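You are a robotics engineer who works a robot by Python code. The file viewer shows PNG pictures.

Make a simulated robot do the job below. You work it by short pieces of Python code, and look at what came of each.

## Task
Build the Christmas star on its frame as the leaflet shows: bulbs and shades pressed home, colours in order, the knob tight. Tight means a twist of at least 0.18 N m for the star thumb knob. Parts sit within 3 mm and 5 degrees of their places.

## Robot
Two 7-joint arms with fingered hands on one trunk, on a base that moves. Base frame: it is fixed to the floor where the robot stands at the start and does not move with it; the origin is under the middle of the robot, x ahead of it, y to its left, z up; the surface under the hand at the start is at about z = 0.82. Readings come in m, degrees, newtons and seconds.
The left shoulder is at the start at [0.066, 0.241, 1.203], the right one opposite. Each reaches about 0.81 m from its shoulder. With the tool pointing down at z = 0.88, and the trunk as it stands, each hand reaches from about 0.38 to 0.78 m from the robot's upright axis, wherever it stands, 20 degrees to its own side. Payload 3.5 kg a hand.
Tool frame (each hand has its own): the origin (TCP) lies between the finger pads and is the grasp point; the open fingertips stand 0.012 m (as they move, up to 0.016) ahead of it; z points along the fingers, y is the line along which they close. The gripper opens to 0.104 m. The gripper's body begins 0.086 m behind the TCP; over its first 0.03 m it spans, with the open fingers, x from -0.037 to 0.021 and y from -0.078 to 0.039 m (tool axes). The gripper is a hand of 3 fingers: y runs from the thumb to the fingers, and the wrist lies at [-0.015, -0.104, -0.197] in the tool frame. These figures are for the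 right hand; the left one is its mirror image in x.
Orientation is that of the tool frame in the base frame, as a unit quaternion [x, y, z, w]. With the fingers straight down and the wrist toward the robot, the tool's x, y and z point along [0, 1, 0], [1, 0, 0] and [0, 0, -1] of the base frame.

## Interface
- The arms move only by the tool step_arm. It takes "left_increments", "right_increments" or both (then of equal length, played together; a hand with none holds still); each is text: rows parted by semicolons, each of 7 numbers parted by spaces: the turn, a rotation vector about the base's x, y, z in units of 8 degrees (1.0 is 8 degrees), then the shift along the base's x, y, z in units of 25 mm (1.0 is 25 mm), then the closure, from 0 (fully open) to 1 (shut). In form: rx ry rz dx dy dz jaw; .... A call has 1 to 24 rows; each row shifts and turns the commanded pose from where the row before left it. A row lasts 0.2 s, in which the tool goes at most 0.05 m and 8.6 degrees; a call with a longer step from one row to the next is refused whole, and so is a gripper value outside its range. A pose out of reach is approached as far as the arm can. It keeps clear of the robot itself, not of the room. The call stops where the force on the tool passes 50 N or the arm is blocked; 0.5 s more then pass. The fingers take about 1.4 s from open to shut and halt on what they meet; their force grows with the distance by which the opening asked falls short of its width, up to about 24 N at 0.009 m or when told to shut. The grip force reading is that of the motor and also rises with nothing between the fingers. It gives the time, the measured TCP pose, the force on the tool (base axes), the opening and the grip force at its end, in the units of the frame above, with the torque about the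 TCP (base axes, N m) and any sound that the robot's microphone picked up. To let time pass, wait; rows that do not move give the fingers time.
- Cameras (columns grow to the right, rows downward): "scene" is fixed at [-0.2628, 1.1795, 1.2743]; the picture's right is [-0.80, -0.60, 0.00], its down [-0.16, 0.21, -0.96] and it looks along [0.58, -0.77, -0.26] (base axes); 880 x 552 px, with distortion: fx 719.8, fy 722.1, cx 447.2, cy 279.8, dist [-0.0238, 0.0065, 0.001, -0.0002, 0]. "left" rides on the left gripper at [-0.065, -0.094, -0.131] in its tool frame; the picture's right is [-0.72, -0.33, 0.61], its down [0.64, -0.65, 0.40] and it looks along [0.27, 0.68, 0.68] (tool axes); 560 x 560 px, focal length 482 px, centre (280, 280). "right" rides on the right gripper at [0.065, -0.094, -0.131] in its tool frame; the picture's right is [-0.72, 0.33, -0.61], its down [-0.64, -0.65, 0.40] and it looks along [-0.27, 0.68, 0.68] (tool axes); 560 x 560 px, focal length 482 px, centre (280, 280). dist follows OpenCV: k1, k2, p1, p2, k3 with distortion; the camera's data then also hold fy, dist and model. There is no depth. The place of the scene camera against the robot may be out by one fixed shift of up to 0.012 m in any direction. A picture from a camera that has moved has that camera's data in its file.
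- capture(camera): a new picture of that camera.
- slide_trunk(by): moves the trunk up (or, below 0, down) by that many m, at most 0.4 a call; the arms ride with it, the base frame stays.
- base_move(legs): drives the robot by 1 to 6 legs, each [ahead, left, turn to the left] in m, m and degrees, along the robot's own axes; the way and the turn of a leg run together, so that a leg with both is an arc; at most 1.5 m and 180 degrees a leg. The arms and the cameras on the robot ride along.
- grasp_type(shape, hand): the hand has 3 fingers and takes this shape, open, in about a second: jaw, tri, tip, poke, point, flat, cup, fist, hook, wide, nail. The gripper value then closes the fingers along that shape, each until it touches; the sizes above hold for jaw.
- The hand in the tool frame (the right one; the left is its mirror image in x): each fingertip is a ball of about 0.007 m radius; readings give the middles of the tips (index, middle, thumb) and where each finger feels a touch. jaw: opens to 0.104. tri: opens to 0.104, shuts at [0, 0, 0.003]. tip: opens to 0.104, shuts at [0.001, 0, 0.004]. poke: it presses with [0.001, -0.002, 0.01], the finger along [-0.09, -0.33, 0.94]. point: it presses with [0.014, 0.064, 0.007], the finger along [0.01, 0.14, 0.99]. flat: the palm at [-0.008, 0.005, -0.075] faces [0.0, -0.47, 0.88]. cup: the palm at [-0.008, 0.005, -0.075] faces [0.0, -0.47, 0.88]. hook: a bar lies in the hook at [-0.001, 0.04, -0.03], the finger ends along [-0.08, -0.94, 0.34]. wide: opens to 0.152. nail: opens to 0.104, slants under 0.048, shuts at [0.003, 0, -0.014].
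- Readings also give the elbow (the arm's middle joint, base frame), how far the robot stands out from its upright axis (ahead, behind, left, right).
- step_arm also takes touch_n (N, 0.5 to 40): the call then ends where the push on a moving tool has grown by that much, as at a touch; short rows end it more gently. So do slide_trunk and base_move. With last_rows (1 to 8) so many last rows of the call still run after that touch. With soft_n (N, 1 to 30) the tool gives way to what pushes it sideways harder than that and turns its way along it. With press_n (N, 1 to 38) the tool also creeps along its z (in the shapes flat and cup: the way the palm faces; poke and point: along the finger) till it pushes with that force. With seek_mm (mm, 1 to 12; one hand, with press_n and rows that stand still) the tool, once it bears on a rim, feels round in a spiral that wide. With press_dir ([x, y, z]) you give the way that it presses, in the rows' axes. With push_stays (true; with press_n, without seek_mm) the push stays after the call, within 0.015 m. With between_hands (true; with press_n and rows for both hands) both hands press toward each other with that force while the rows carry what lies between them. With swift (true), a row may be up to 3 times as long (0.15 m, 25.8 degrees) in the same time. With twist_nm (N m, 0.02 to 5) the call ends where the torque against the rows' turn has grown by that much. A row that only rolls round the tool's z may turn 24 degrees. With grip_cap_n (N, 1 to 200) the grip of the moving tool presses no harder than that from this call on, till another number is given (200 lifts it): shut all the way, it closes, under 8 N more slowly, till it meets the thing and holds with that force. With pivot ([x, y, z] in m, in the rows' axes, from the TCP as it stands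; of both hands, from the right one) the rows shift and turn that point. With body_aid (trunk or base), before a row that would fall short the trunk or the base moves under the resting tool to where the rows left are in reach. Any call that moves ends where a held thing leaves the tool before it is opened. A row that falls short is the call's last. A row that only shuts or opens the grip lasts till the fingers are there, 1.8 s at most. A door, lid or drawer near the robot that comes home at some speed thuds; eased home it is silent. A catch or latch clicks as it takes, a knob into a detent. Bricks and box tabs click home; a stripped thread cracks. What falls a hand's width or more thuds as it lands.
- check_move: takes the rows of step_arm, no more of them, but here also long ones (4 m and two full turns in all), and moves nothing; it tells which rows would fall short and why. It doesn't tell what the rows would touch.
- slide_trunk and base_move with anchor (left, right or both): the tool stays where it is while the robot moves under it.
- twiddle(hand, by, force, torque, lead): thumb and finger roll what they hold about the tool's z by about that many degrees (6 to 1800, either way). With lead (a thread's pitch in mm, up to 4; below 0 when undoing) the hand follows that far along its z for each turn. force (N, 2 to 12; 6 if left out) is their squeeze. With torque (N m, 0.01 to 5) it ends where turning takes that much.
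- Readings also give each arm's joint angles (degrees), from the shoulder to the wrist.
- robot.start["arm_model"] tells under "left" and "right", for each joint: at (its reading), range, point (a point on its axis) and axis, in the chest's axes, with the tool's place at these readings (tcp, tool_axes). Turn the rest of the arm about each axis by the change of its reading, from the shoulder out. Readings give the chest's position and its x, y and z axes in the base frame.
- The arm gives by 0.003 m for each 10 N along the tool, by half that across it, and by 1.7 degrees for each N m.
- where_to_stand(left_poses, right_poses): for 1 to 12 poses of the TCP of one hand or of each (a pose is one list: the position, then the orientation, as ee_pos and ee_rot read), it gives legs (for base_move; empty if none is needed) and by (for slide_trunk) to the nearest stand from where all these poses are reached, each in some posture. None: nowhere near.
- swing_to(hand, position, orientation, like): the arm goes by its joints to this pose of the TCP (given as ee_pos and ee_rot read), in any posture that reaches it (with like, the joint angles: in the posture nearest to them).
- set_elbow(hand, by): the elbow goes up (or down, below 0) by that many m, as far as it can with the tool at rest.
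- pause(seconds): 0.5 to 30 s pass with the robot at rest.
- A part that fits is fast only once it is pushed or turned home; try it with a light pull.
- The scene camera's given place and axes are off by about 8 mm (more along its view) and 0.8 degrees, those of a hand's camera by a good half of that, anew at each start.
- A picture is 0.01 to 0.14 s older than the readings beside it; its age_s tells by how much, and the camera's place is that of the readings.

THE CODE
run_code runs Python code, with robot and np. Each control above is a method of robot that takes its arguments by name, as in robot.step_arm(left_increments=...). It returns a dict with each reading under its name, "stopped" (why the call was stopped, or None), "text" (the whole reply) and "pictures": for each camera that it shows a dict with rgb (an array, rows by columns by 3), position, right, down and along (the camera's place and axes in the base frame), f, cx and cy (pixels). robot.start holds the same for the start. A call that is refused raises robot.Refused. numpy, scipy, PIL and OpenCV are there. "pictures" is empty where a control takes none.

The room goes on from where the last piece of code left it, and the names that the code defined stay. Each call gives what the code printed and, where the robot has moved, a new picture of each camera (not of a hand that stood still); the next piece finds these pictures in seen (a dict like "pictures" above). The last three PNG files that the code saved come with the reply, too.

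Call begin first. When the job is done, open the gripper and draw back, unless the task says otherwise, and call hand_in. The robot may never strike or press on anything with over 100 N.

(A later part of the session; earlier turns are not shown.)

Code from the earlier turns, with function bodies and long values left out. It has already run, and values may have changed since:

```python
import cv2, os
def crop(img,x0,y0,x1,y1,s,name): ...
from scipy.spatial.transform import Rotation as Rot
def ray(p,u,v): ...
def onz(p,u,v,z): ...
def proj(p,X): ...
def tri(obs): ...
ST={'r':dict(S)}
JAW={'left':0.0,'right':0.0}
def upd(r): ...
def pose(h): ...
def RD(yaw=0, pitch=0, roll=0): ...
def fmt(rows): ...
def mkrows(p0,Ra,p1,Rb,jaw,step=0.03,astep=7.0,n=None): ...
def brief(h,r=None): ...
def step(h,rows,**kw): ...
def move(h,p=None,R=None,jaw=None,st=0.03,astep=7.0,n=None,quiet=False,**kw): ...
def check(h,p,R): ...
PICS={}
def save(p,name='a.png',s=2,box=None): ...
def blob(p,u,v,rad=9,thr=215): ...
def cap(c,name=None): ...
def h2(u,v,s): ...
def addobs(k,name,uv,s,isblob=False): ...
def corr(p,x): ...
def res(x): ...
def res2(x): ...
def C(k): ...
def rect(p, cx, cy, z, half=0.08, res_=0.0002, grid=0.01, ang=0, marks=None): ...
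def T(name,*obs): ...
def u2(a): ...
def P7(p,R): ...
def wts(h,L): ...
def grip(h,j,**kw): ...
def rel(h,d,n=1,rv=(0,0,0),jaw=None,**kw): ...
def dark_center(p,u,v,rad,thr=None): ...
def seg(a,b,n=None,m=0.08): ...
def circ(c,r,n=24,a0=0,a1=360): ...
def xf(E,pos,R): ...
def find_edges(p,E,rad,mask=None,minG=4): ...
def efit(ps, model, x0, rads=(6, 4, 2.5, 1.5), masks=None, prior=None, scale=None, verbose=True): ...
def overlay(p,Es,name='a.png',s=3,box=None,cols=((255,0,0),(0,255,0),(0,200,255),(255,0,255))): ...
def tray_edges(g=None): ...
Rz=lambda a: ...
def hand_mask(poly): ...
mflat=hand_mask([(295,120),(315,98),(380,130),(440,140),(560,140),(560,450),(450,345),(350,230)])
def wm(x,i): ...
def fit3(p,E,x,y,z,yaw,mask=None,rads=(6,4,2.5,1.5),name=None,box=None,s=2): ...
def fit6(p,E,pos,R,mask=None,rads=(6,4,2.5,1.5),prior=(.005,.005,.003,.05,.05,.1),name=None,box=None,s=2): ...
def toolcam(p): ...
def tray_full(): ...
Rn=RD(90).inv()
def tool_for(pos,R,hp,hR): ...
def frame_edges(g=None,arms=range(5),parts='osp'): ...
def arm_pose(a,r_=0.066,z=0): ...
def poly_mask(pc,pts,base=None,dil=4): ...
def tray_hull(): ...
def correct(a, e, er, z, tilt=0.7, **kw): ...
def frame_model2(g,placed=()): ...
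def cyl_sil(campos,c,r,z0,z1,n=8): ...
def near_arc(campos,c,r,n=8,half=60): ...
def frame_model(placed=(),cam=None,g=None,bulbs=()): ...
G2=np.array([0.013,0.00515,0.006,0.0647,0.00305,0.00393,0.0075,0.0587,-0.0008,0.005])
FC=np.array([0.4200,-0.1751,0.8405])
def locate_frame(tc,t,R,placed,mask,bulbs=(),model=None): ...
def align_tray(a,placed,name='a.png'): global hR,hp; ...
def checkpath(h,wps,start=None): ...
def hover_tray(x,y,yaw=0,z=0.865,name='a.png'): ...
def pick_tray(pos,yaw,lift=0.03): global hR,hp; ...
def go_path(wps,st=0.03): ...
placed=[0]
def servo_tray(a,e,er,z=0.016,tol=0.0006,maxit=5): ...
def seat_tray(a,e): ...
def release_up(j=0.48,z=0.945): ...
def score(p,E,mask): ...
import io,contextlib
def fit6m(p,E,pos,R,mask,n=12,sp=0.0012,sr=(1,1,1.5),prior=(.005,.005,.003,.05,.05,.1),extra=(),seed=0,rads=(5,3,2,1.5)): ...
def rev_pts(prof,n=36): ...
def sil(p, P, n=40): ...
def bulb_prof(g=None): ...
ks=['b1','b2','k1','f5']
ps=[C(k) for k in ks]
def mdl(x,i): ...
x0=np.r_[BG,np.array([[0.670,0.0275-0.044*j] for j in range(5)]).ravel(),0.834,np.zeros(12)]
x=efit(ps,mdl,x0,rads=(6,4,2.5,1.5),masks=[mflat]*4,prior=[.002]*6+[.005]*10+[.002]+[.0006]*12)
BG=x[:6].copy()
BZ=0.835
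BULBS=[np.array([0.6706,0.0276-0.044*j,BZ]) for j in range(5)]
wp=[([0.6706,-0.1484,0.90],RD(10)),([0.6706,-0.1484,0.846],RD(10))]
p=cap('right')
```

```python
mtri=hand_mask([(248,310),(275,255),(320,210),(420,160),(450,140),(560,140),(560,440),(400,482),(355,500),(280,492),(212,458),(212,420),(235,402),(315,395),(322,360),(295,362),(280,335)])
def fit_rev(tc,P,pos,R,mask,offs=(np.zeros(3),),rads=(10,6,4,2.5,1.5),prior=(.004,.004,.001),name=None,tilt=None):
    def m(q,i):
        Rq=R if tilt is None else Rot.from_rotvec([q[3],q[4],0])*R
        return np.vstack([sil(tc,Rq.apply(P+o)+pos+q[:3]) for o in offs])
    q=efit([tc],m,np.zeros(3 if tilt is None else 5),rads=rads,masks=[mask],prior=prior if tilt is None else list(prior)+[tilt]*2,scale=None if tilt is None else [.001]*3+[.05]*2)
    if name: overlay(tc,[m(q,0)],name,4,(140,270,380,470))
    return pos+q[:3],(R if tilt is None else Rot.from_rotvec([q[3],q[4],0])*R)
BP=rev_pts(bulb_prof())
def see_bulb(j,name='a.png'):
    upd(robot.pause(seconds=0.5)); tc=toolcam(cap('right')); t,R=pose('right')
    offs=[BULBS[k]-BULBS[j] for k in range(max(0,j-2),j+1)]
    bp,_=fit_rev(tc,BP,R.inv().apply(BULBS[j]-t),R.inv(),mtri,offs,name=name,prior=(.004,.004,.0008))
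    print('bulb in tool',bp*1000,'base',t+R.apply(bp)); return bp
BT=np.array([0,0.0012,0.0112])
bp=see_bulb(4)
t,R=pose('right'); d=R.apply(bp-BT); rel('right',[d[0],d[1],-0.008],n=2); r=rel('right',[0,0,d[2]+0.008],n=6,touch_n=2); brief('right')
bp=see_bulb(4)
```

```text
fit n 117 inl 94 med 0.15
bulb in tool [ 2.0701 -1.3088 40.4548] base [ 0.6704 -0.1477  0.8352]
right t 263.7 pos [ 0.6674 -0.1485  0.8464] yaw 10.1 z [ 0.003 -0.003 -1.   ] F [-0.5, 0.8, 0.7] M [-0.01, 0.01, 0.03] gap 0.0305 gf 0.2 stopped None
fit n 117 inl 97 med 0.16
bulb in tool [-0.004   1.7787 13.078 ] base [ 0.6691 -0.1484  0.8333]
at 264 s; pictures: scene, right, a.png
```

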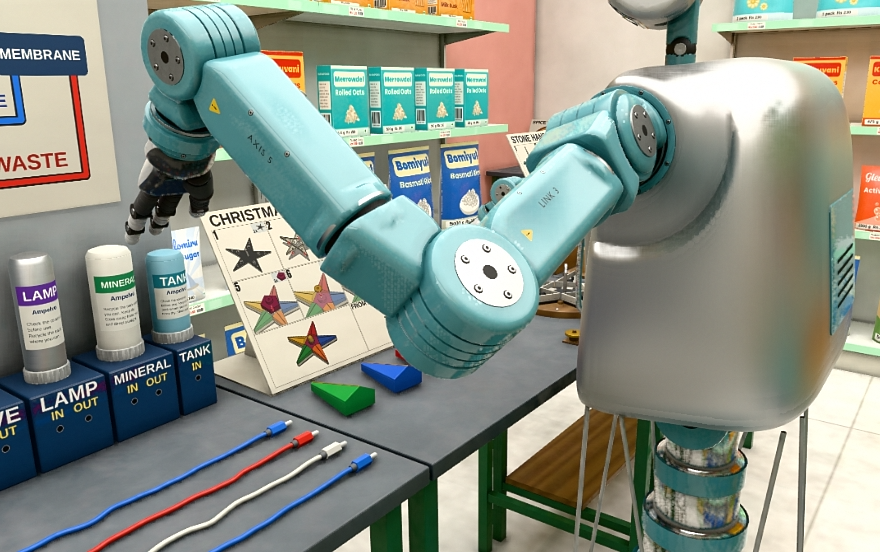

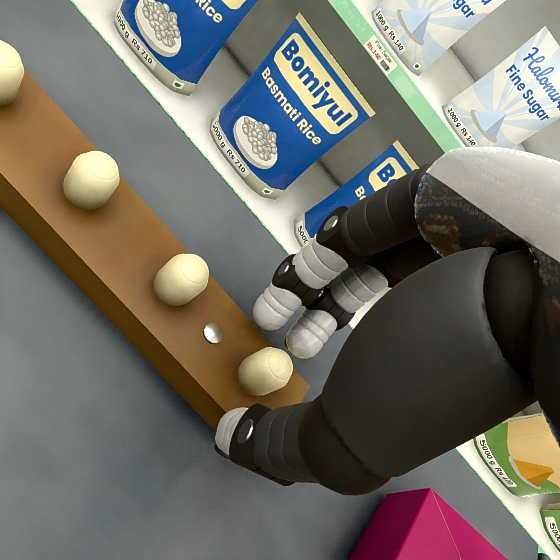

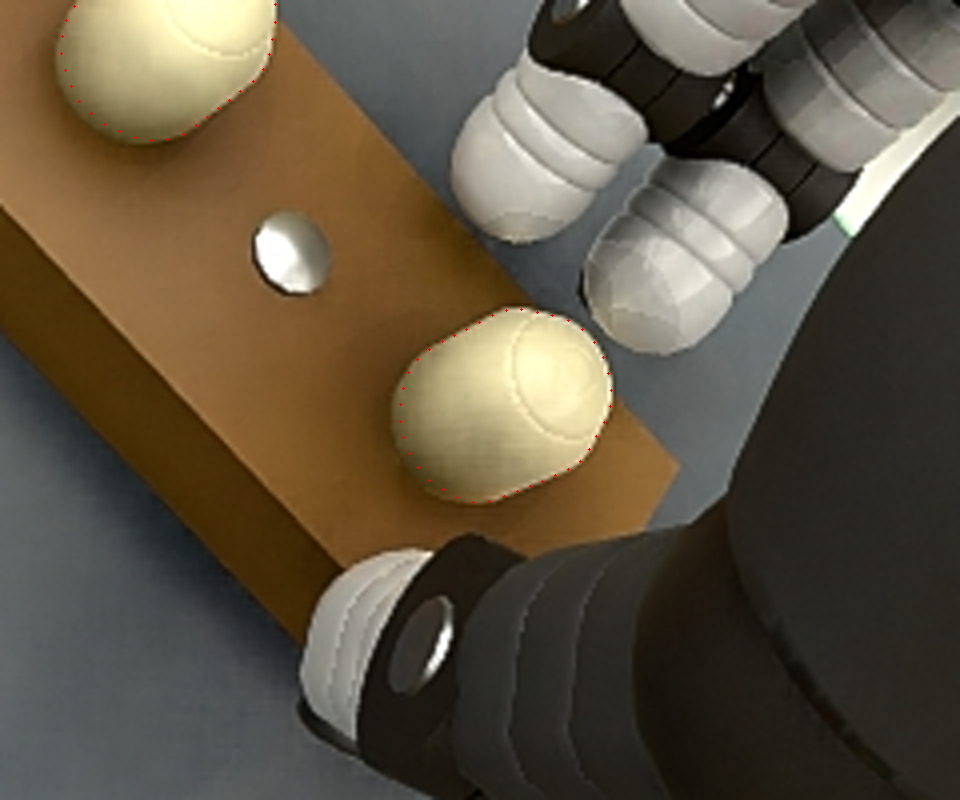

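```python
rel('right',[0,0,-0.001],n=1,touch_n=2)
r=grip('right',1.0,grip_cap_n=8); r=rel('right',[0,0,0],n=3); brief('right'); print(r['right_fingertips'],r.get('right_touch'))
PICS['bg']=cap('right')
r=rel('right',[0,0,0.016],n=6); brief('right')
r=rel('right',[0,0,0.02],n=3); brief('right'); print(r['right_fingertips'],r.get('right_touch'))
p=cap('right','bh'); save(p,'a.png',5,(170,280,370,470)); save(PICS['bg'],'b.png',5,(170,280,370,470))
```

```text
right t 267.4 pos [ 0.6671 -0.1476  0.8467] yaw 10.1 z [ 0.003 -0.003 -1.   ] F [0.4, -0.3, -0.4] M [0.02, 0.0, 0.02] gap 0.0077 gf 7.6 stopped None
[[0.0083, 0.0114, 0.0036], [-0.008, 0.011, 0.0043], [0.0003, -0.0093, 0.0034]] [[0.0047, 0.0078, 0.004], [-0.005, 0.0078, 0.0037], [0.0001, -0.0052, 0.003]]
right t 269.0 pos [ 0.6676 -0.147   0.8635] yaw 10.1 z [ 0.003 -0.003 -1.   ] F [0.6, 0.9, 0.6] M [0.0, -0.04, 0.0] gap 0.008 gf 7.8 stopped None
right t 269.9 pos [ 0.6675 -0.1486  0.8841] yaw 10.1 z [ 0.003 -0.003 -1.   ] F [-0.4, -0.8, 0.1] M [0.01, -0.04, 0.02] gap 0.008 gf 7.6 stopped None
[[0.0093, 0.0112, 0.0045], [-0.0082, 0.0115, 0.0037], [0.0003, -0.0093, 0.0034]] [[0.0044, 0.0078, 0.004], [-0.0059, 0.0079, 0.004], [0.0002, -0.0047, 0.0024]]
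at 270 s; pictures: scene, right, a.png, b.png
```

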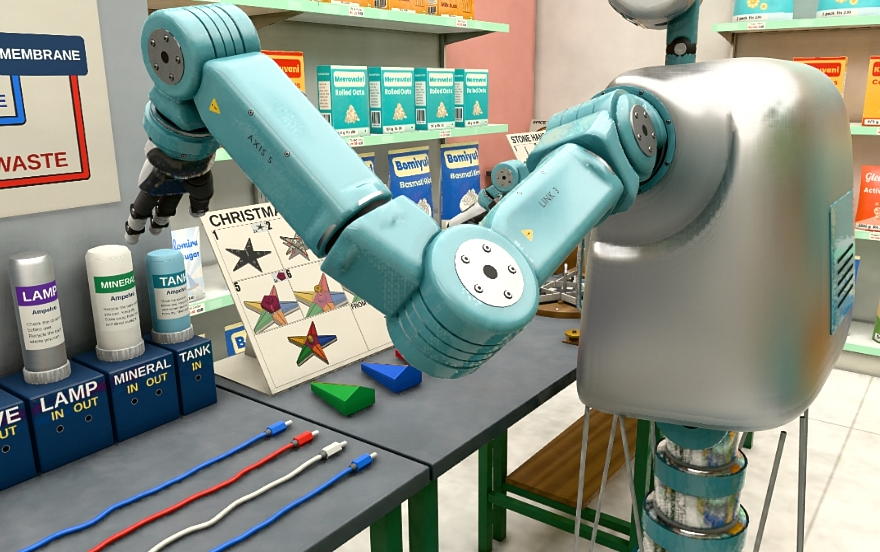

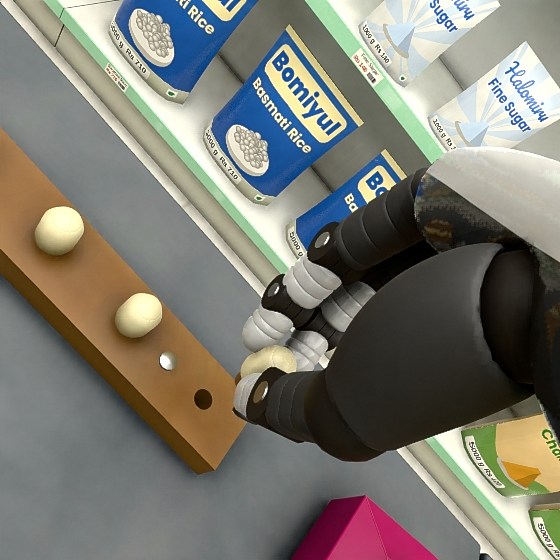

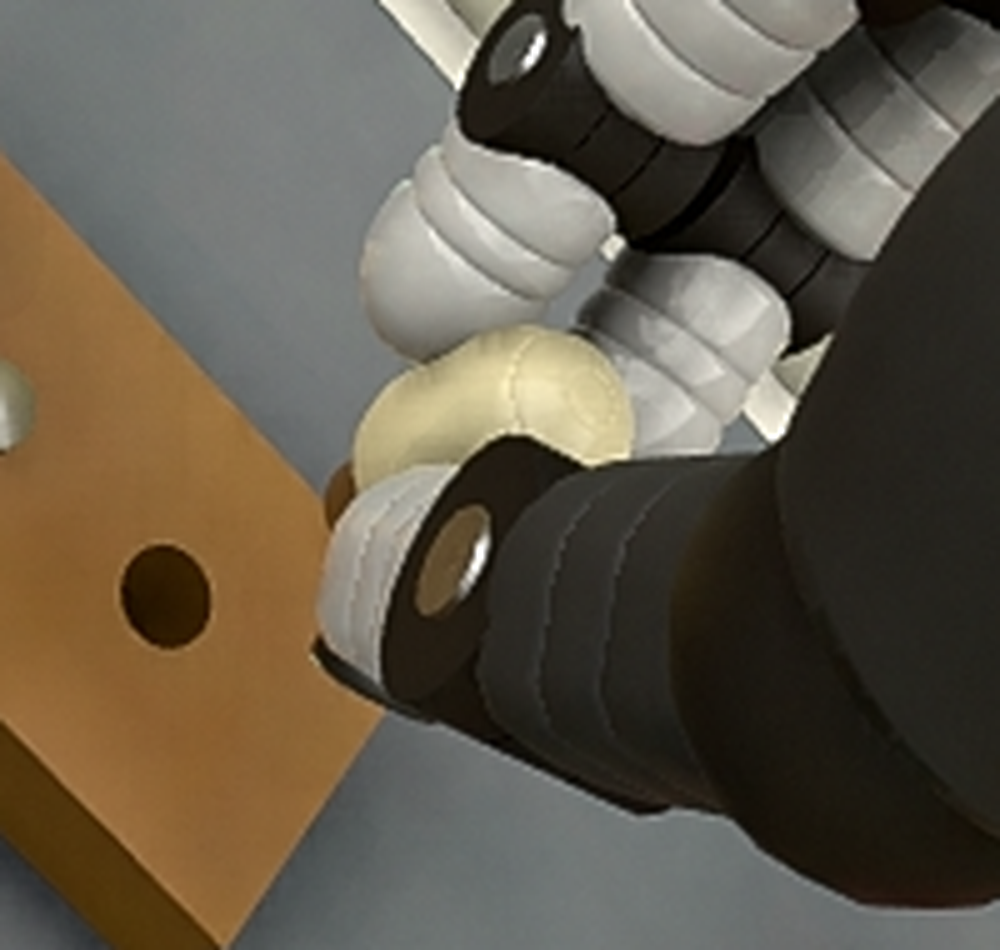

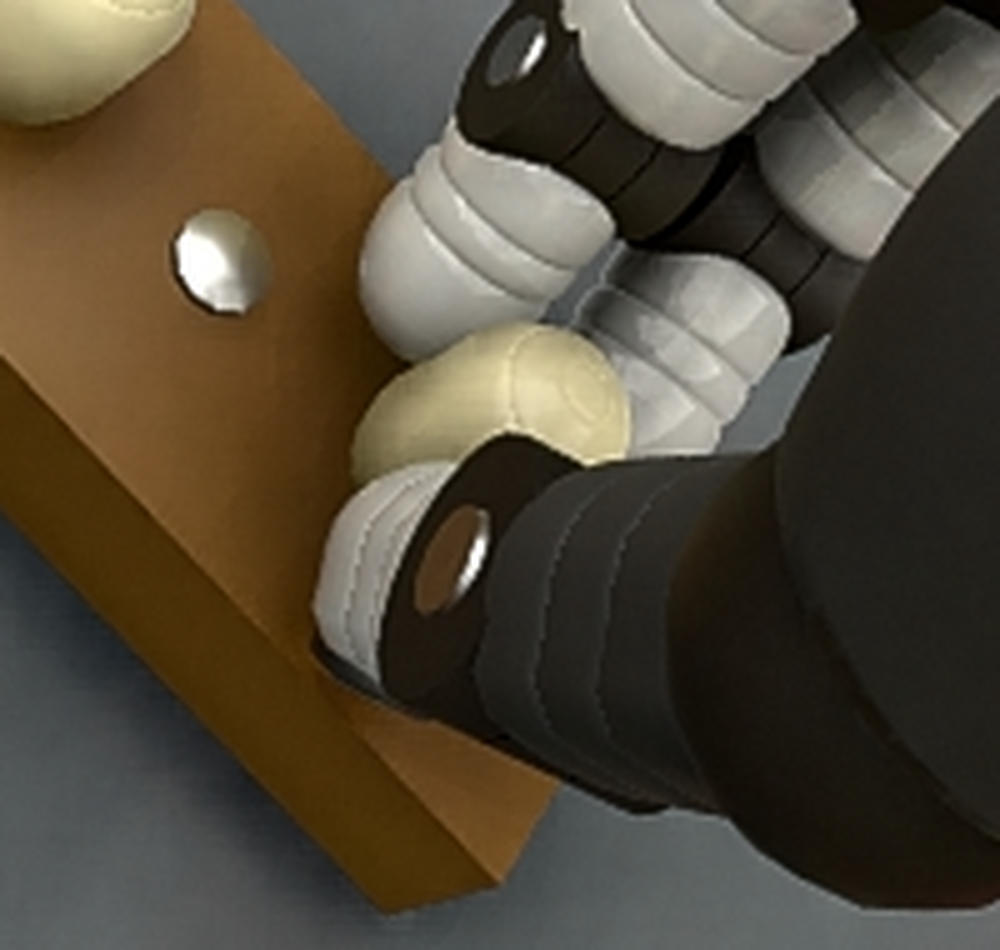

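```python
mtri2=hand_mask([(238,330),(270,280),(315,215),(420,160),(450,140),(560,140),(560,440),(420,440),(365,468),(300,445),(230,415),(232,380),(250,368),(275,362),(296,368),(300,350),(280,342),(250,352)])
def held_bulb(p,j,name='b.png'):
    tc=toolcam(p); t,R=p['tcp']
    offs=[BULBS[k]-BULBS[j] for k in range(max(0,j-2),j+1)]
    bp,_=fit_rev(tc,BP,R.inv().apply(BULBS[j]-t),R.inv(),mtri2,offs,name=name,prior=(.004,.004,.0008)); return bp,R.inv()
bp,bR=held_bulb(PICS['bg'],4); print(bp*1000)
bq,_=fit_rev(toolcam(PICS['bh']),BP,bp,bR,mtri2,rads=(3,2,1.5),prior=(.001,.001,.0002),name='c.png'); print(bq*1000)
def sock(a): return FC+0.066*u2(a)+[0,0,0.013]
hp=np.array([-0.0002,0.0022,0.012]); hR=Rn
a=-72; Rt=RD(15); pt=sock(a)+[0,0,0.026]-Rt.apply(hp)
wp=[([0.667,-0.149,0.94],RD(10)),([pt[0],pt[1],0.94],Rt),(pt,Rt)]; print(checkpath('right',wp)); go_path(wp)
```

```text
fit n 94 inl 75 med 0.22
[ 0.0343  1.8436 12.2525]
fit n 14 inl 11 med 0.34
[ 0.1453  2.05   12.235 ]
[8, 16, 24] every row is in reach
right t 274.0 pos [ 0.4374 -0.2405  0.8893] yaw 14.8 z [-0.005 -0.004 -1.   ] F [0.0, -0.2, 0.4] M [-0.02, -0.04, -0.01] gap 0.0085 gf 8.0 stopped None
[49.8, 91.1, -66.5, 105.6, 82.4, -30.2, 2.5] [0.0879, -0.3265, 1.2014]
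at 274 s; pictures: scene, right, b.png, c.png
```

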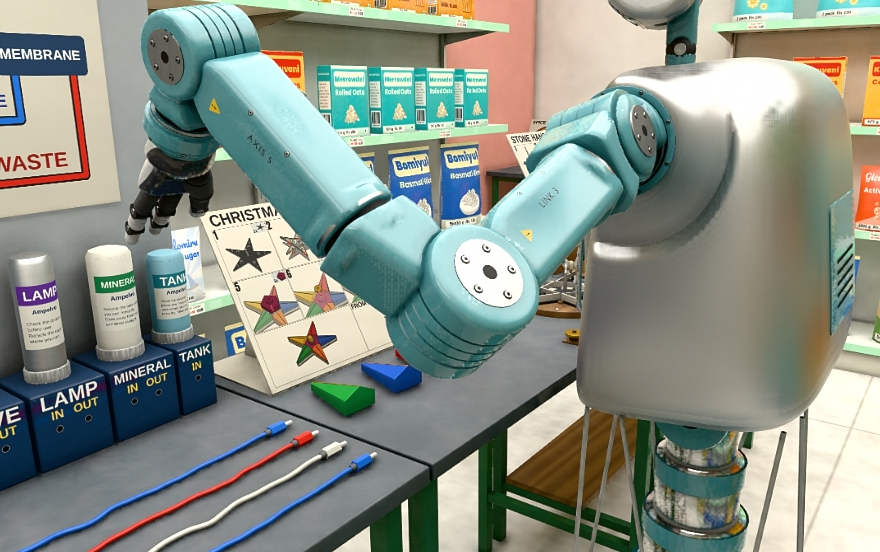

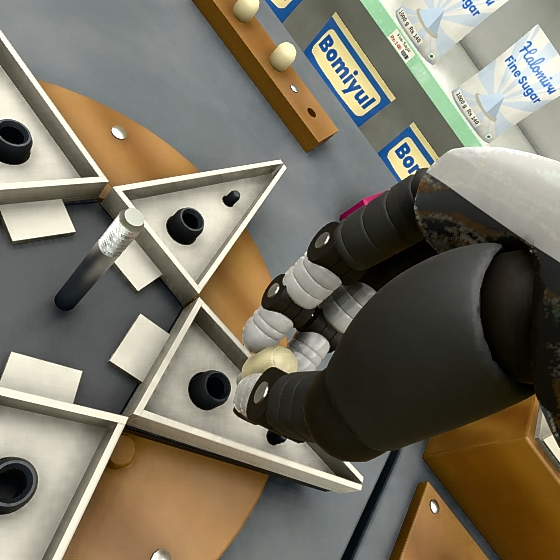

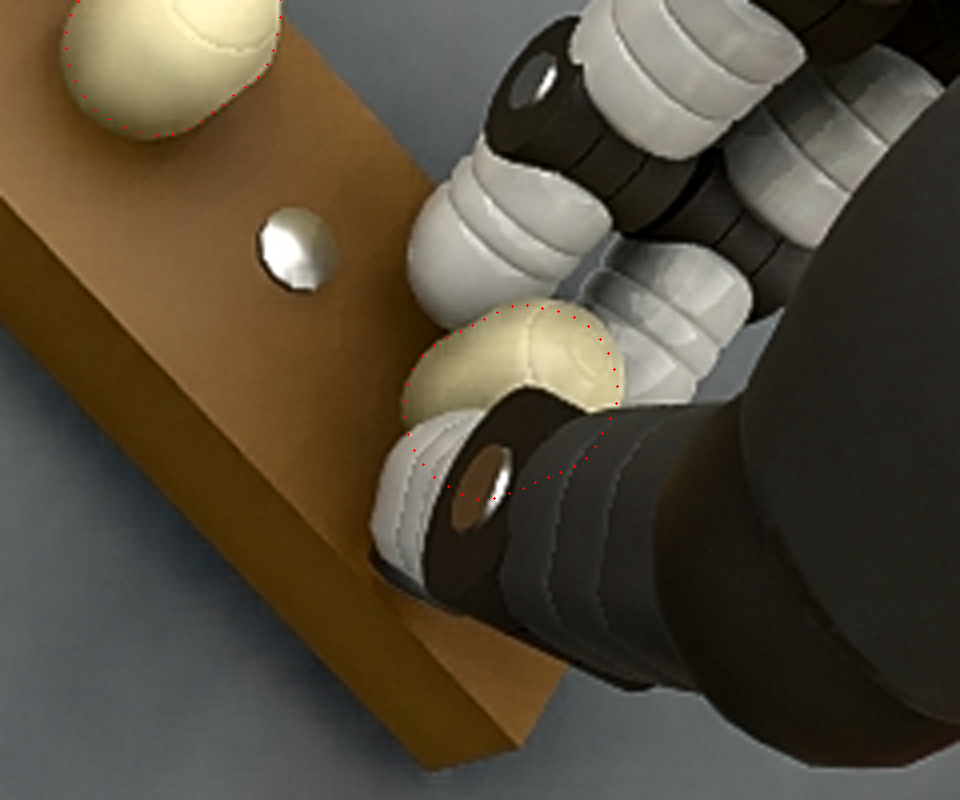

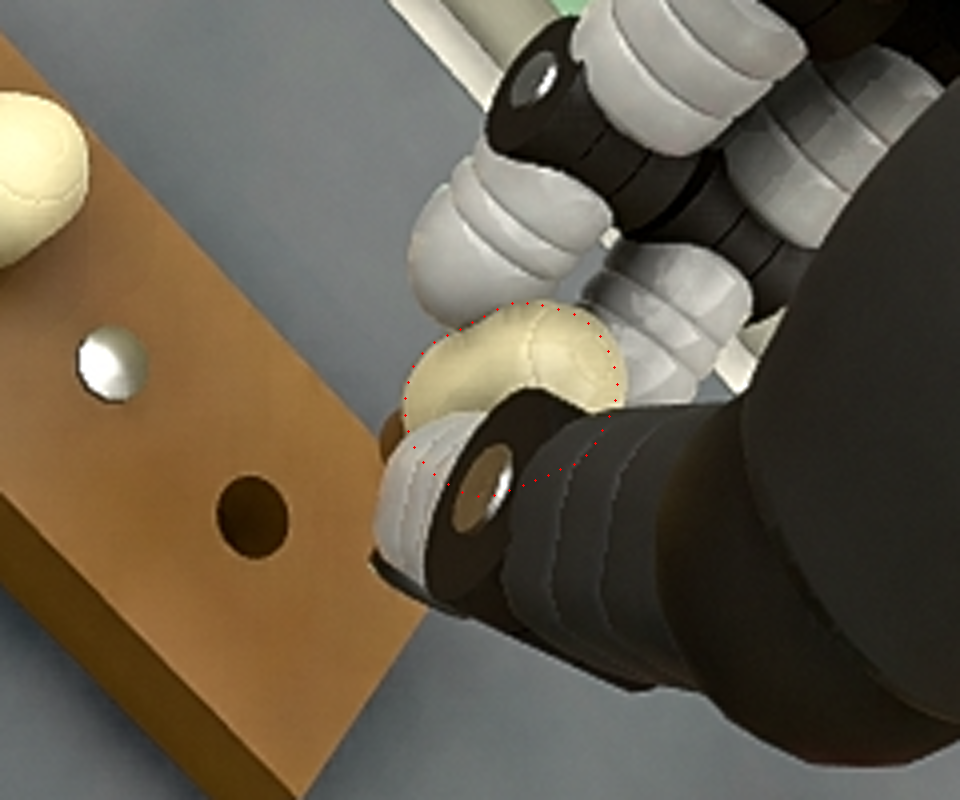

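```python
hp=np.array([0.0001,0.0018,0.0122]); bulbs_in=[]
mtri3=hand_mask([(235,330),(268,278),(315,213),(420,158),(450,138),(560,138),(560,445),(420,445),(365,470),(300,448),(228,418),(228,378),(238,360)])
def bulb_mask(tc,t,R,base):
    Ps=[R.inv().apply(np.vstack([BP[::3],BP[::3]+[0,0,0.002]])+sock(b)+[0,0,0.001]-t) for b in bulbs_in]
    return poly_mask(tc,Ps,base,dil=2)
def align_bulb(a,name='a.png'):
    upd(robot.pause(seconds=0.5)); p=cap('right'); tc=toolcam(p); t,R=pose('right')
    m=bulb_mask(tc,t,R,mtri3)
    fp,fR,E=locate_frame(tc,t,R,placed,m,bulbs=bulbs_in)
    s0=fp+fR.apply(0.066*u2(a)+[0,0,0.013])
    ring=np.vstack([circ([0,0,0],G2[1],20),circ([0,0,0],G2[2],20)])
    mm=lambda q,i: xf(ring,s0+fR.apply([q[0],q[1],0]),fR)
    with contextlib.redirect_stdout(io.StringIO()): q=efit([tc],mm,[0,0],rads=(1.5,1.2),masks=[m],prior=[.0003,.0003])
    overlay(tc,[mm(q,0),xf(E,fp,fR)],name,2)
    e=fR.inv().apply(hp-s0); 
    print('frame by readings',t+R.apply(fp),'ring shift',(q*1000).round(2),'bulb base off mm',(e*1000).round(2),'tool tilt',(fR.inv().apply([0,0,1])[:2]*57.3).round(2))
    return e
def servo_bulb(a,z=0.015,tol=0.0005,maxit=6):
    e=align_bulb(a)
    for i in range(maxit):
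        if np.hypot(*e[:2])<tol and abs(e[2]-z)<0.003: break
        g=0.9 if np.hypot(*e[:2])>0.002 else 0.7
        rel('right',[-g*e[0],-g*e[1],z-e[2]],n=3); e=align_bulb(a)
    return e
e=servo_bulb(a)
```

```text
fit n 402 inl 285 med 0.44
frame by readings [ 0.4207 -0.1747  0.8393] ring shift [0.01 0.17] bulb base off mm [-2.16 -2.59 24.99] tool tilt [-0.25 -0.26]
fit n 400 inl 272 med 0.47
frame by readings [ 0.4218 -0.1756  0.8394] ring shift [ 0.04 -0.02] bulb base off mm [-0.83 -0.01 16.71] tool tilt [-0.23 -0.29]
fit n 399 inl 278 med 0.45
frame by readings [ 0.4208 -0.1741  0.8404] ring shift [-0.05 -0.11] bulb base off mm [-0.85  0.02 15.82] tool tilt [-0.29 -0.32]
fit n 395 inl 273 med 0.48
frame by readings [ 0.4203 -0.1729  0.8376] ring shift [ 0.06 -0.02] bulb base off mm [ 0.57 -0.16 14.75] tool tilt [-0.35 -0.23]
fit n 392 inl 268 med 0.47
frame by readings [ 0.4202 -0.1729  0.8376] ring shift [0.01 0.02] bulb base off mm [ 0.52 -0.22 14.77] tool tilt [-0.34 -0.3 ]
fit n 403 inl 281 med 0.45
frame by readings [ 0.422  -0.1748  0.8395] ring shift [0.05 0.15] bulb base off mm [-0.95  1.03 15.95] tool tilt [-0.31 -0.23]
fit n 398 inl 273 med 0.44
frame by readings [ 0.4205 -0.174   0.8391] ring shift [0.02 0.04] bulb base off mm [-0.24  0.28 15.8 ] tool tilt [-0.28 -0.23]
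at 283 s; pictures: scene, right, a.png
```

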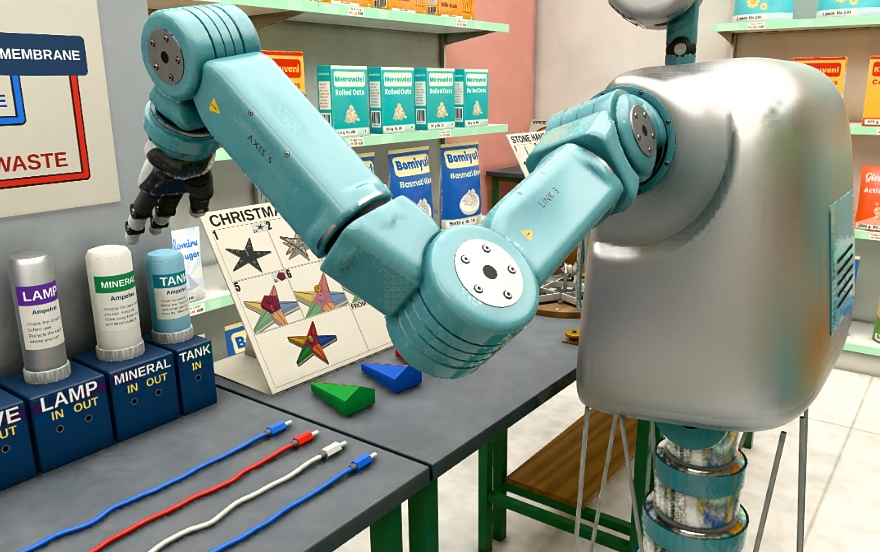

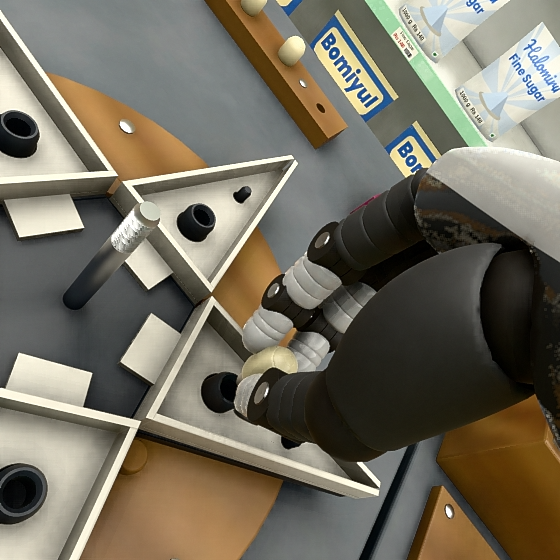

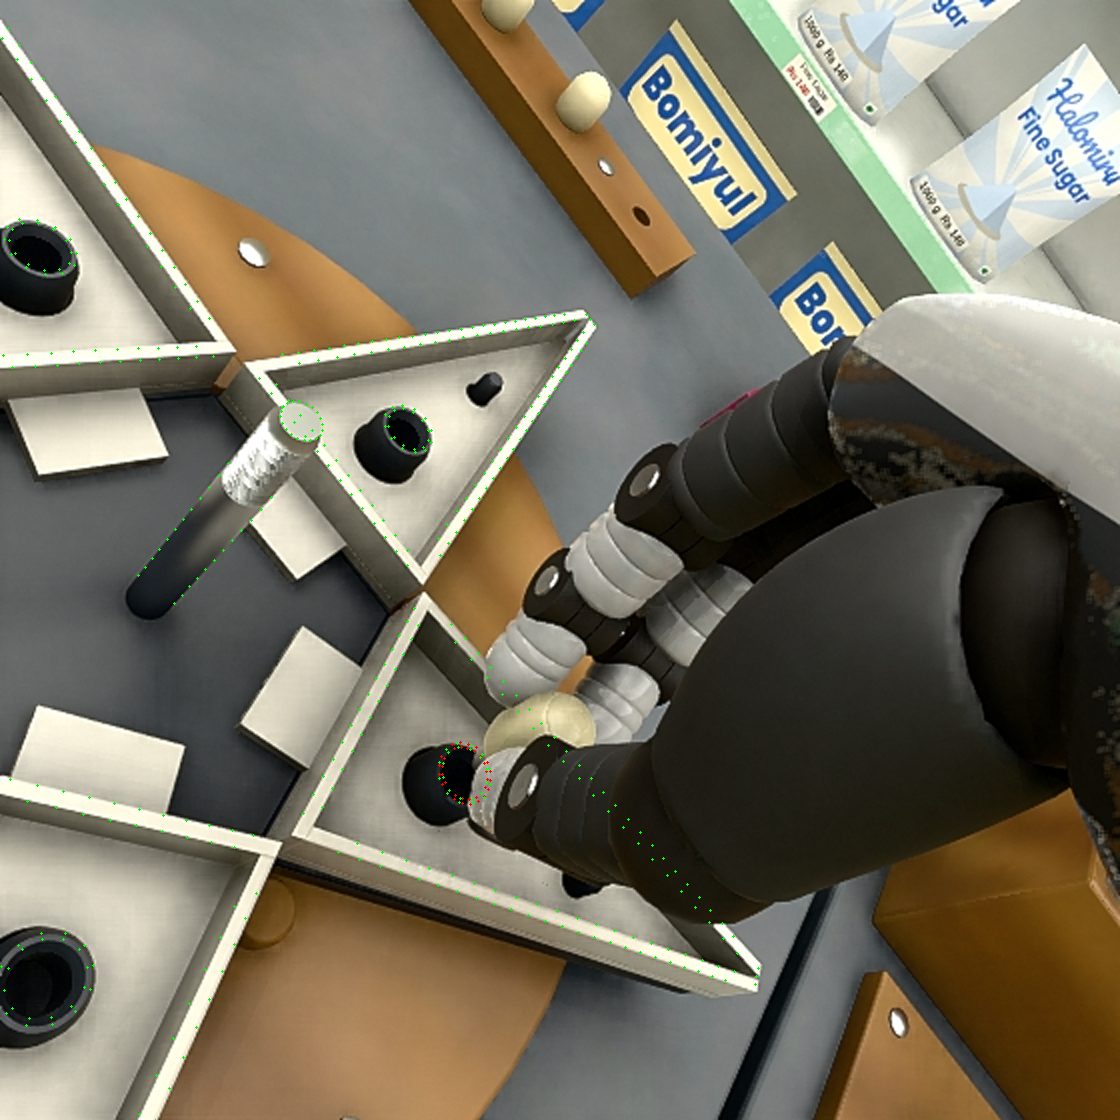

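```python
def snd(r):
    return [l for l in r['text'].split('\n') if 'sound' in l.lower() or 'click' in l.lower() or 'heard' in l.lower() or 'thud' in l.lower()]
r=rel('right',[-0.5*e[0],-0.5*e[1],-e[2]-0.002],n=14,touch_n=3); brief('right'); print(snd(r))
e=align_bulb(a); print(ST['r']['right_mean force'],ST['r'].get('right_touch'))
save(cap('right'),'b.png',5,(170,280,370,470))
```

```text
right t 285.9 pos [ 0.4396 -0.2366  0.8655] yaw 14.7 z [-0.004 -0.005 -1.   ] F [-1.3, 0.3, 0.2] M [0.02, 0.0, 0.01] gap 0.0088 gf 7.6 stopped stopped in row 14 (right hand): the force on the tool changed by as much as was asked; the commanded pose now lies on the row's line, as far along as the tool got
['heard: snap']
fit n 377 inl 247 med 0.49
frame by readings [ 0.4219 -0.1738  0.84  ] ring shift [0. 0.] bulb base off mm [-0.96  0.51  0.29] tool tilt [-0.27 -0.28]
[-1.23, 0.59, 0.78] [[0.0056, 0.0082, 0.0034], [-0.0064, 0.0072, 0.003], [-0.0008, -0.0048, 0.0034]]
at 286 s; pictures: scene, right, a.png, b.png
```

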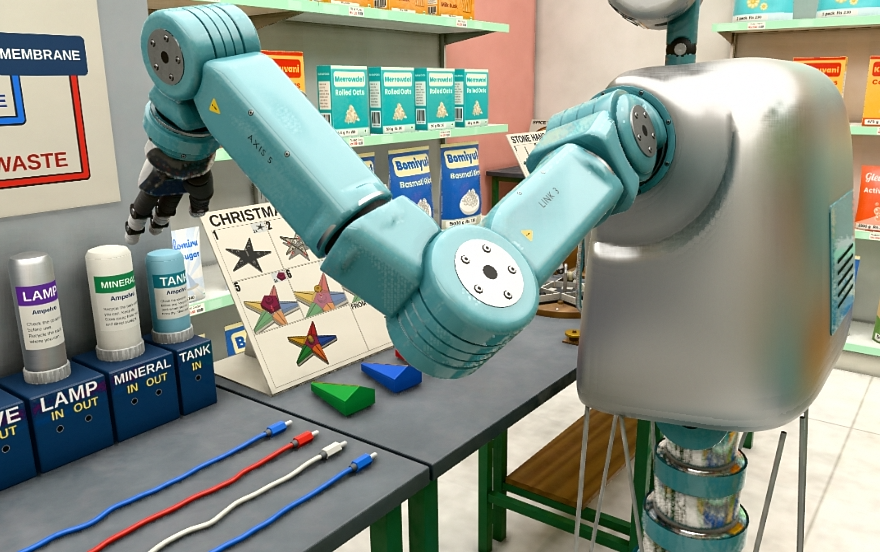

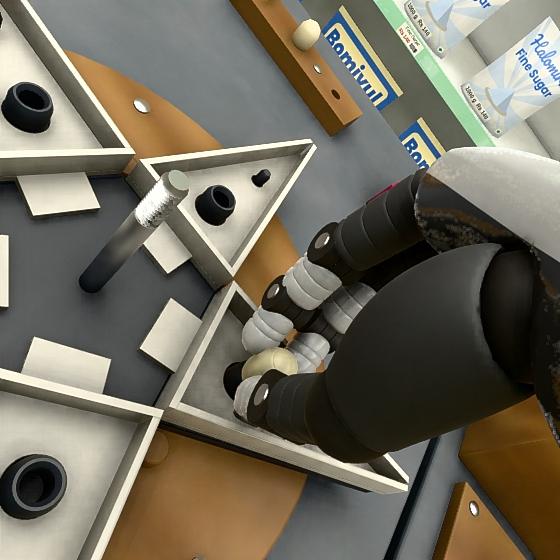

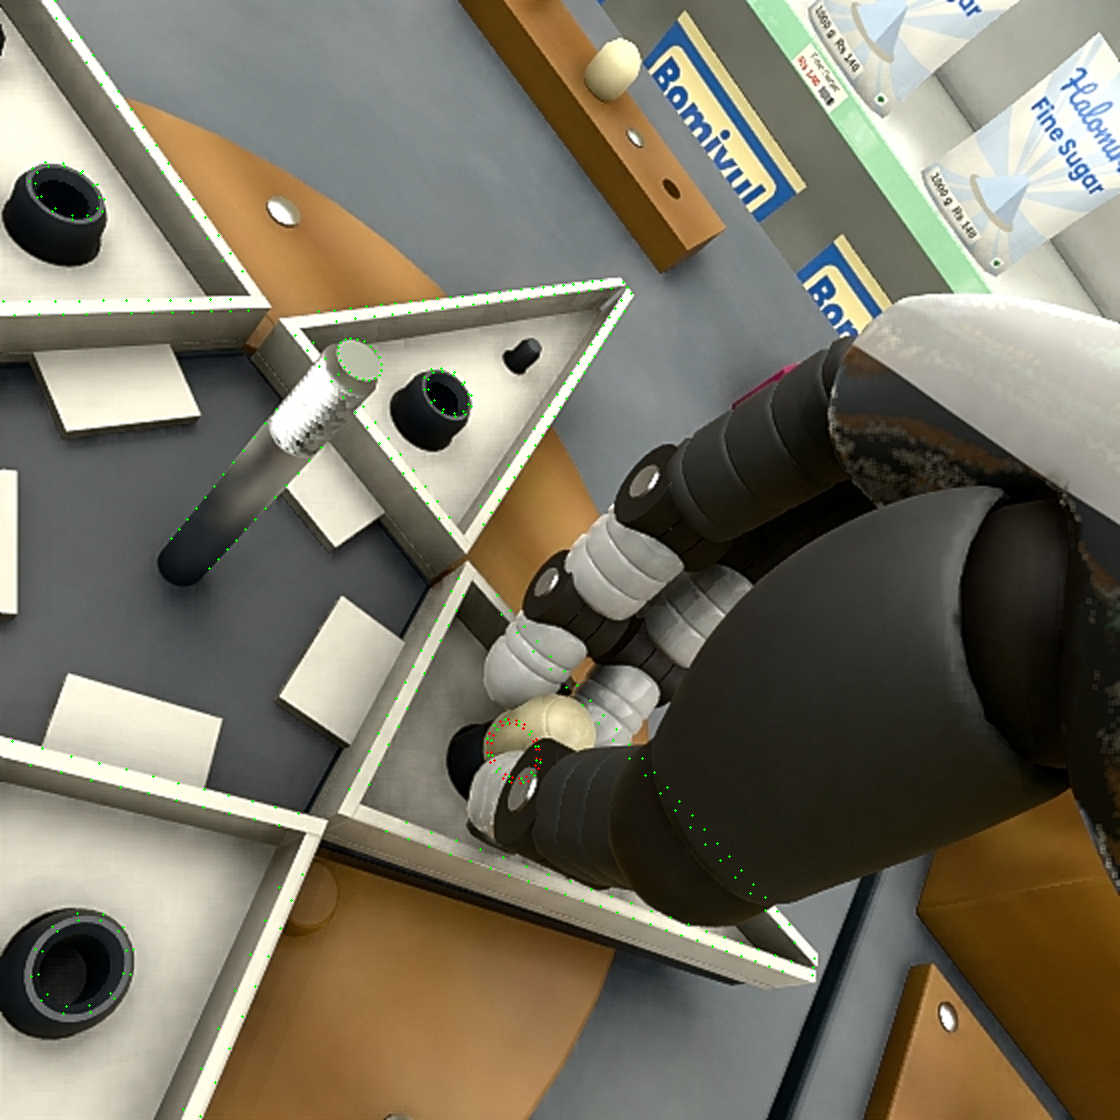

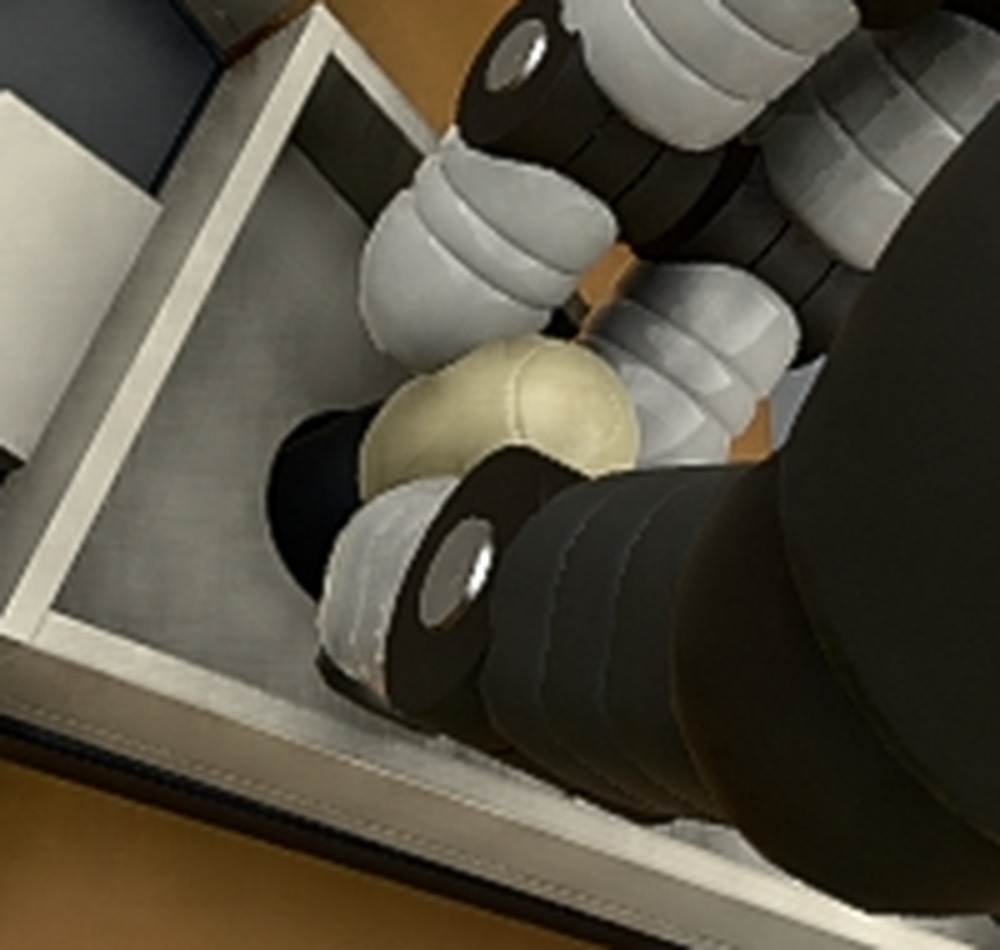

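```python
z0=pose('right')[0][2]
r=rel('right',[0,0,-0.005],n=8,touch_n=6); brief('right'); print(snd(r))
e=align_bulb(a); print(ST['r']['right_mean force'])
r=rel('right',[0,0,0.004],n=8,touch_n=2.5); brief('right'); print(snd(r))
r=upd(robot.pause(seconds=0.6)); print(r['right_mean force'])
e=align_bulb(a)
```

```text
right t 288.3 pos [ 0.4398 -0.2369  0.8652] yaw 14.7 z [-0.002 -0.006 -1.   ] F [-2.4, -0.6, 1.5] M [0.0, 0.0, 0.03] gap 0.0084 gf 7.9 stopped stopped in row 7 (right hand): the force on the tool changed by as much as was asked; the commanded pose now lies on the row's line, as far along as the tool got
[]
fit n 376 inl 249 med 0.46
frame by readings [ 0.422  -0.1738  0.8399] ring shift [0. 0.] bulb base off mm [-0.76  0.3   0.03] tool tilt [-0.34 -0.27]
[-1.82, -0.72, 2.01]
right t 290.7 pos [ 0.4392 -0.238   0.866 ] yaw 14.8 z [-0.004 -0.002 -1.   ] F [-0.8, 0.1, -1.6] M [0.01, 0.0, -0.03] gap 0.0073 gf 8.4 stopped stopped in row 7 (right hand): the force on the tool changed by as much as was asked; the commanded pose now lies on the row's line, as far along as the tool got
[]
[-1.46, -0.49, -0.59]
fit n 378 inl 252 med 0.45
frame by readings [ 0.4212 -0.175   0.8401] ring shift [0. 0.] bulb base off mm [-1.14  0.29  0.75] tool tilt [-0.35 -0.3 ]
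at 292 s; pictures: scene, a.png
```

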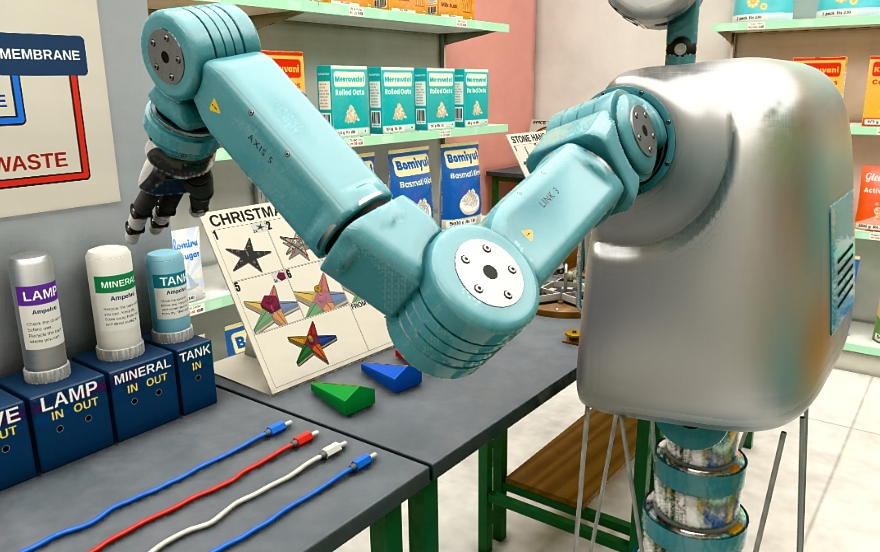

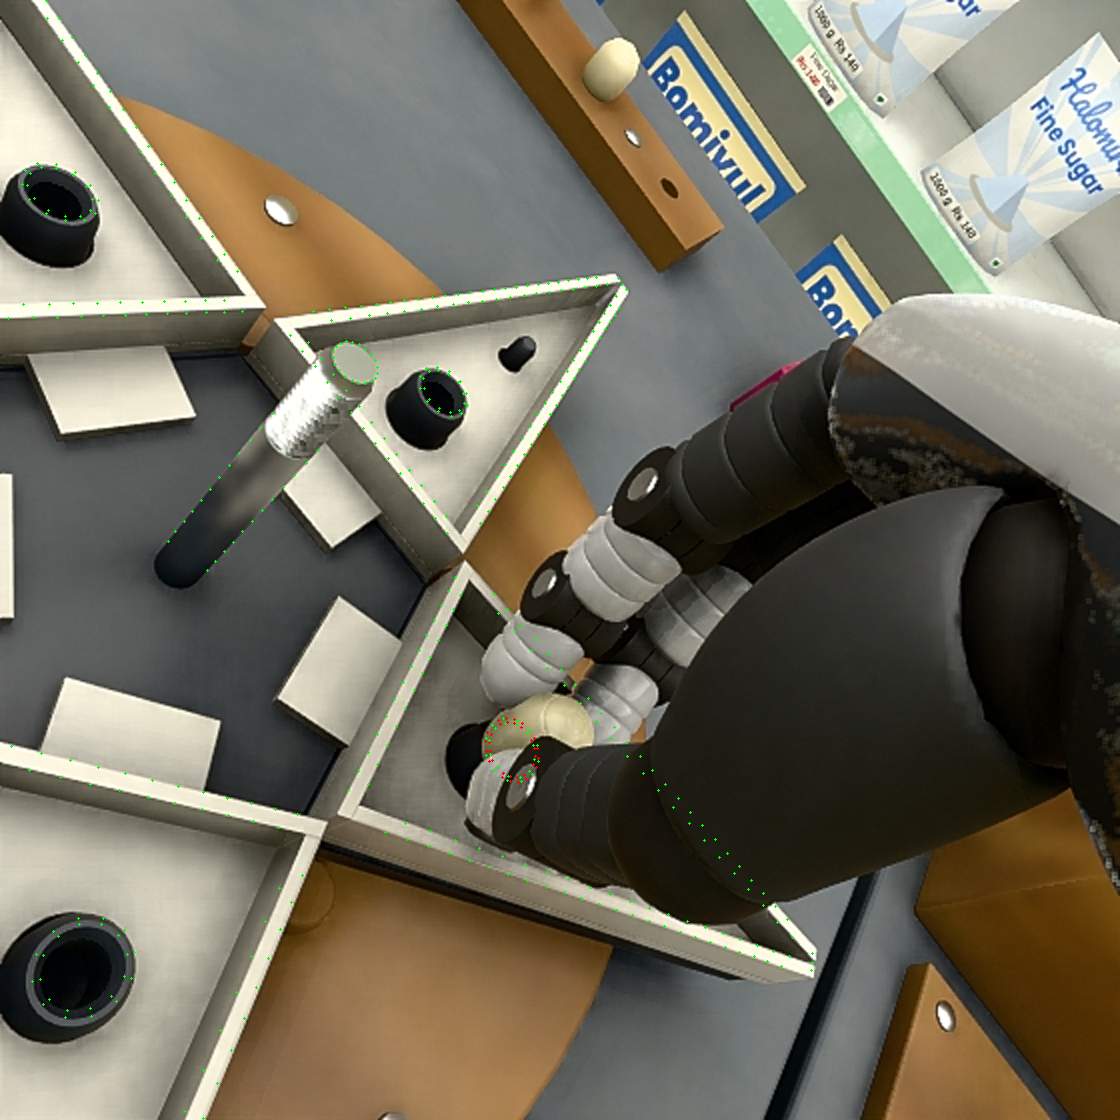

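```python
r=rel('right',[0,0,-0.005],n=8,touch_n=5); print(snd(r))
def release_bulb():
    r=grip('right',0.8); print(snd(r)); r=rel('right',[0,0,0.018],n=4); print(snd(r))
    upd(robot.pause(seconds=0.5)); p=cap('right'); save(p,'c.png',4,(120,280,360,470))
    t,R=pose('right'); rel('right',[0,0,0.94-t[2]],n=3); return p
def pick_bulb(j,yaw=10):
    global hp
    B=BULBS[j]; Rt=RD(yaw); g=B-Rt.apply(BT)
    wp=[([g[0],g[1],0.93],Rt),(g+[0,0,0.027],Rt)]; c=checkpath('right',wp+[(g,Rt)])
    if 'every row' not in c: print(c); return False
    JAW['right']=0.68; go_path(wp)
    bp=see_bulb(j,None); t,R=pose('right'); d=R.apply(bp-BT)
    if np.hypot(*d[:2])>0.008: print('far off'); return False
    rel('right',[d[0],d[1],-0.008],n=2); r=rel('right',[0,0,d[2]+0.008],n=6,touch_n=2)
    for i in range(3):
        bp=see_bulb(j,None); t,R=pose('right'); d=R.apply(bp-BT-[0,0.0004,0.0005])
        if np.hypot(*d[:2])<0.001 and abs(d[2])<0.0012: break
        rel('right',d*0.8,n=2,touch_n=2)
    r=grip('right',1.0,grip_cap_n=8); r=rel('right',[0,0,0],n=3); brief('right'); print(r.get('right_touch'))
    bp,_=held_bulb(cap('right'),j,None); print('held',bp*1000); hp=bp.copy()
    r=rel('right',[0,0,0.016],n=6); r=rel('right',[0,0,0.02],n=3); brief('right'); print(r.get('right_touch'))
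    tc=toolcam(cap('right')); overlay(tc,[sil(tc,Rn.apply(BP)+hp)],'b.png',4,(140,270,380,470))
    return True
release_bulb(); bulbs_in.append(-72)
ok=pick_bulb(3)
```

```text
[]
[]
[]
right t 300.9 pos [ 0.6698 -0.1046  0.8724] yaw 9.7 z [ 0.008  0.001 -1.   ] F [-0.7, -0.2, 0.2] M [-0.02, 0.0, -0.01] gap 0.0318 gf 0.1 stopped None
[67.9, 37.4, -59.8, 58.0, 60.3, -50.0, 7.3] [0.2975, -0.183, 1.0946]
fit n 112 inl 90 med 0.17
bulb in tool [ 0.3573 -1.7139 38.2233] base [ 0.6684 -0.1043  0.8343]
fit n 116 inl 101 med 0.17
bulb in tool [-0.5182  2.2574 12.5106] base [ 0.6694 -0.1031  0.8349]
right t 306.5 pos [ 0.6671 -0.103   0.8474] yaw 9.8 z [ 0.008  0.001 -1.   ] F [1.1, 0.9, 0.6] M [-0.01, -0.01, 0.02] gap 0.0091 gf 5.6 stopped None
[[0.0048, 0.0061, 0.0036], [-0.0059, 0.0072, 0.0042], [0.0005, -0.0059, 0.0022]]
fit n 98 inl 74 med 0.19
held [-0.499   2.111  12.4168]
right t 309.2 pos [ 0.6669 -0.1044  0.8828] yaw 9.7 z [ 0.007 -0.001 -1.   ] F [0.0, -0.2, 0.4] M [0.02, 0.01, 0.01] gap 0.0091 gf 5.6 stopped None
[[0.0048, 0.0064, 0.004], [-0.006, 0.006, 0.0046], [-0.0003, -0.0072, 0.0017]]
at 309 s; pictures: scene, right, c.png, b.png
```

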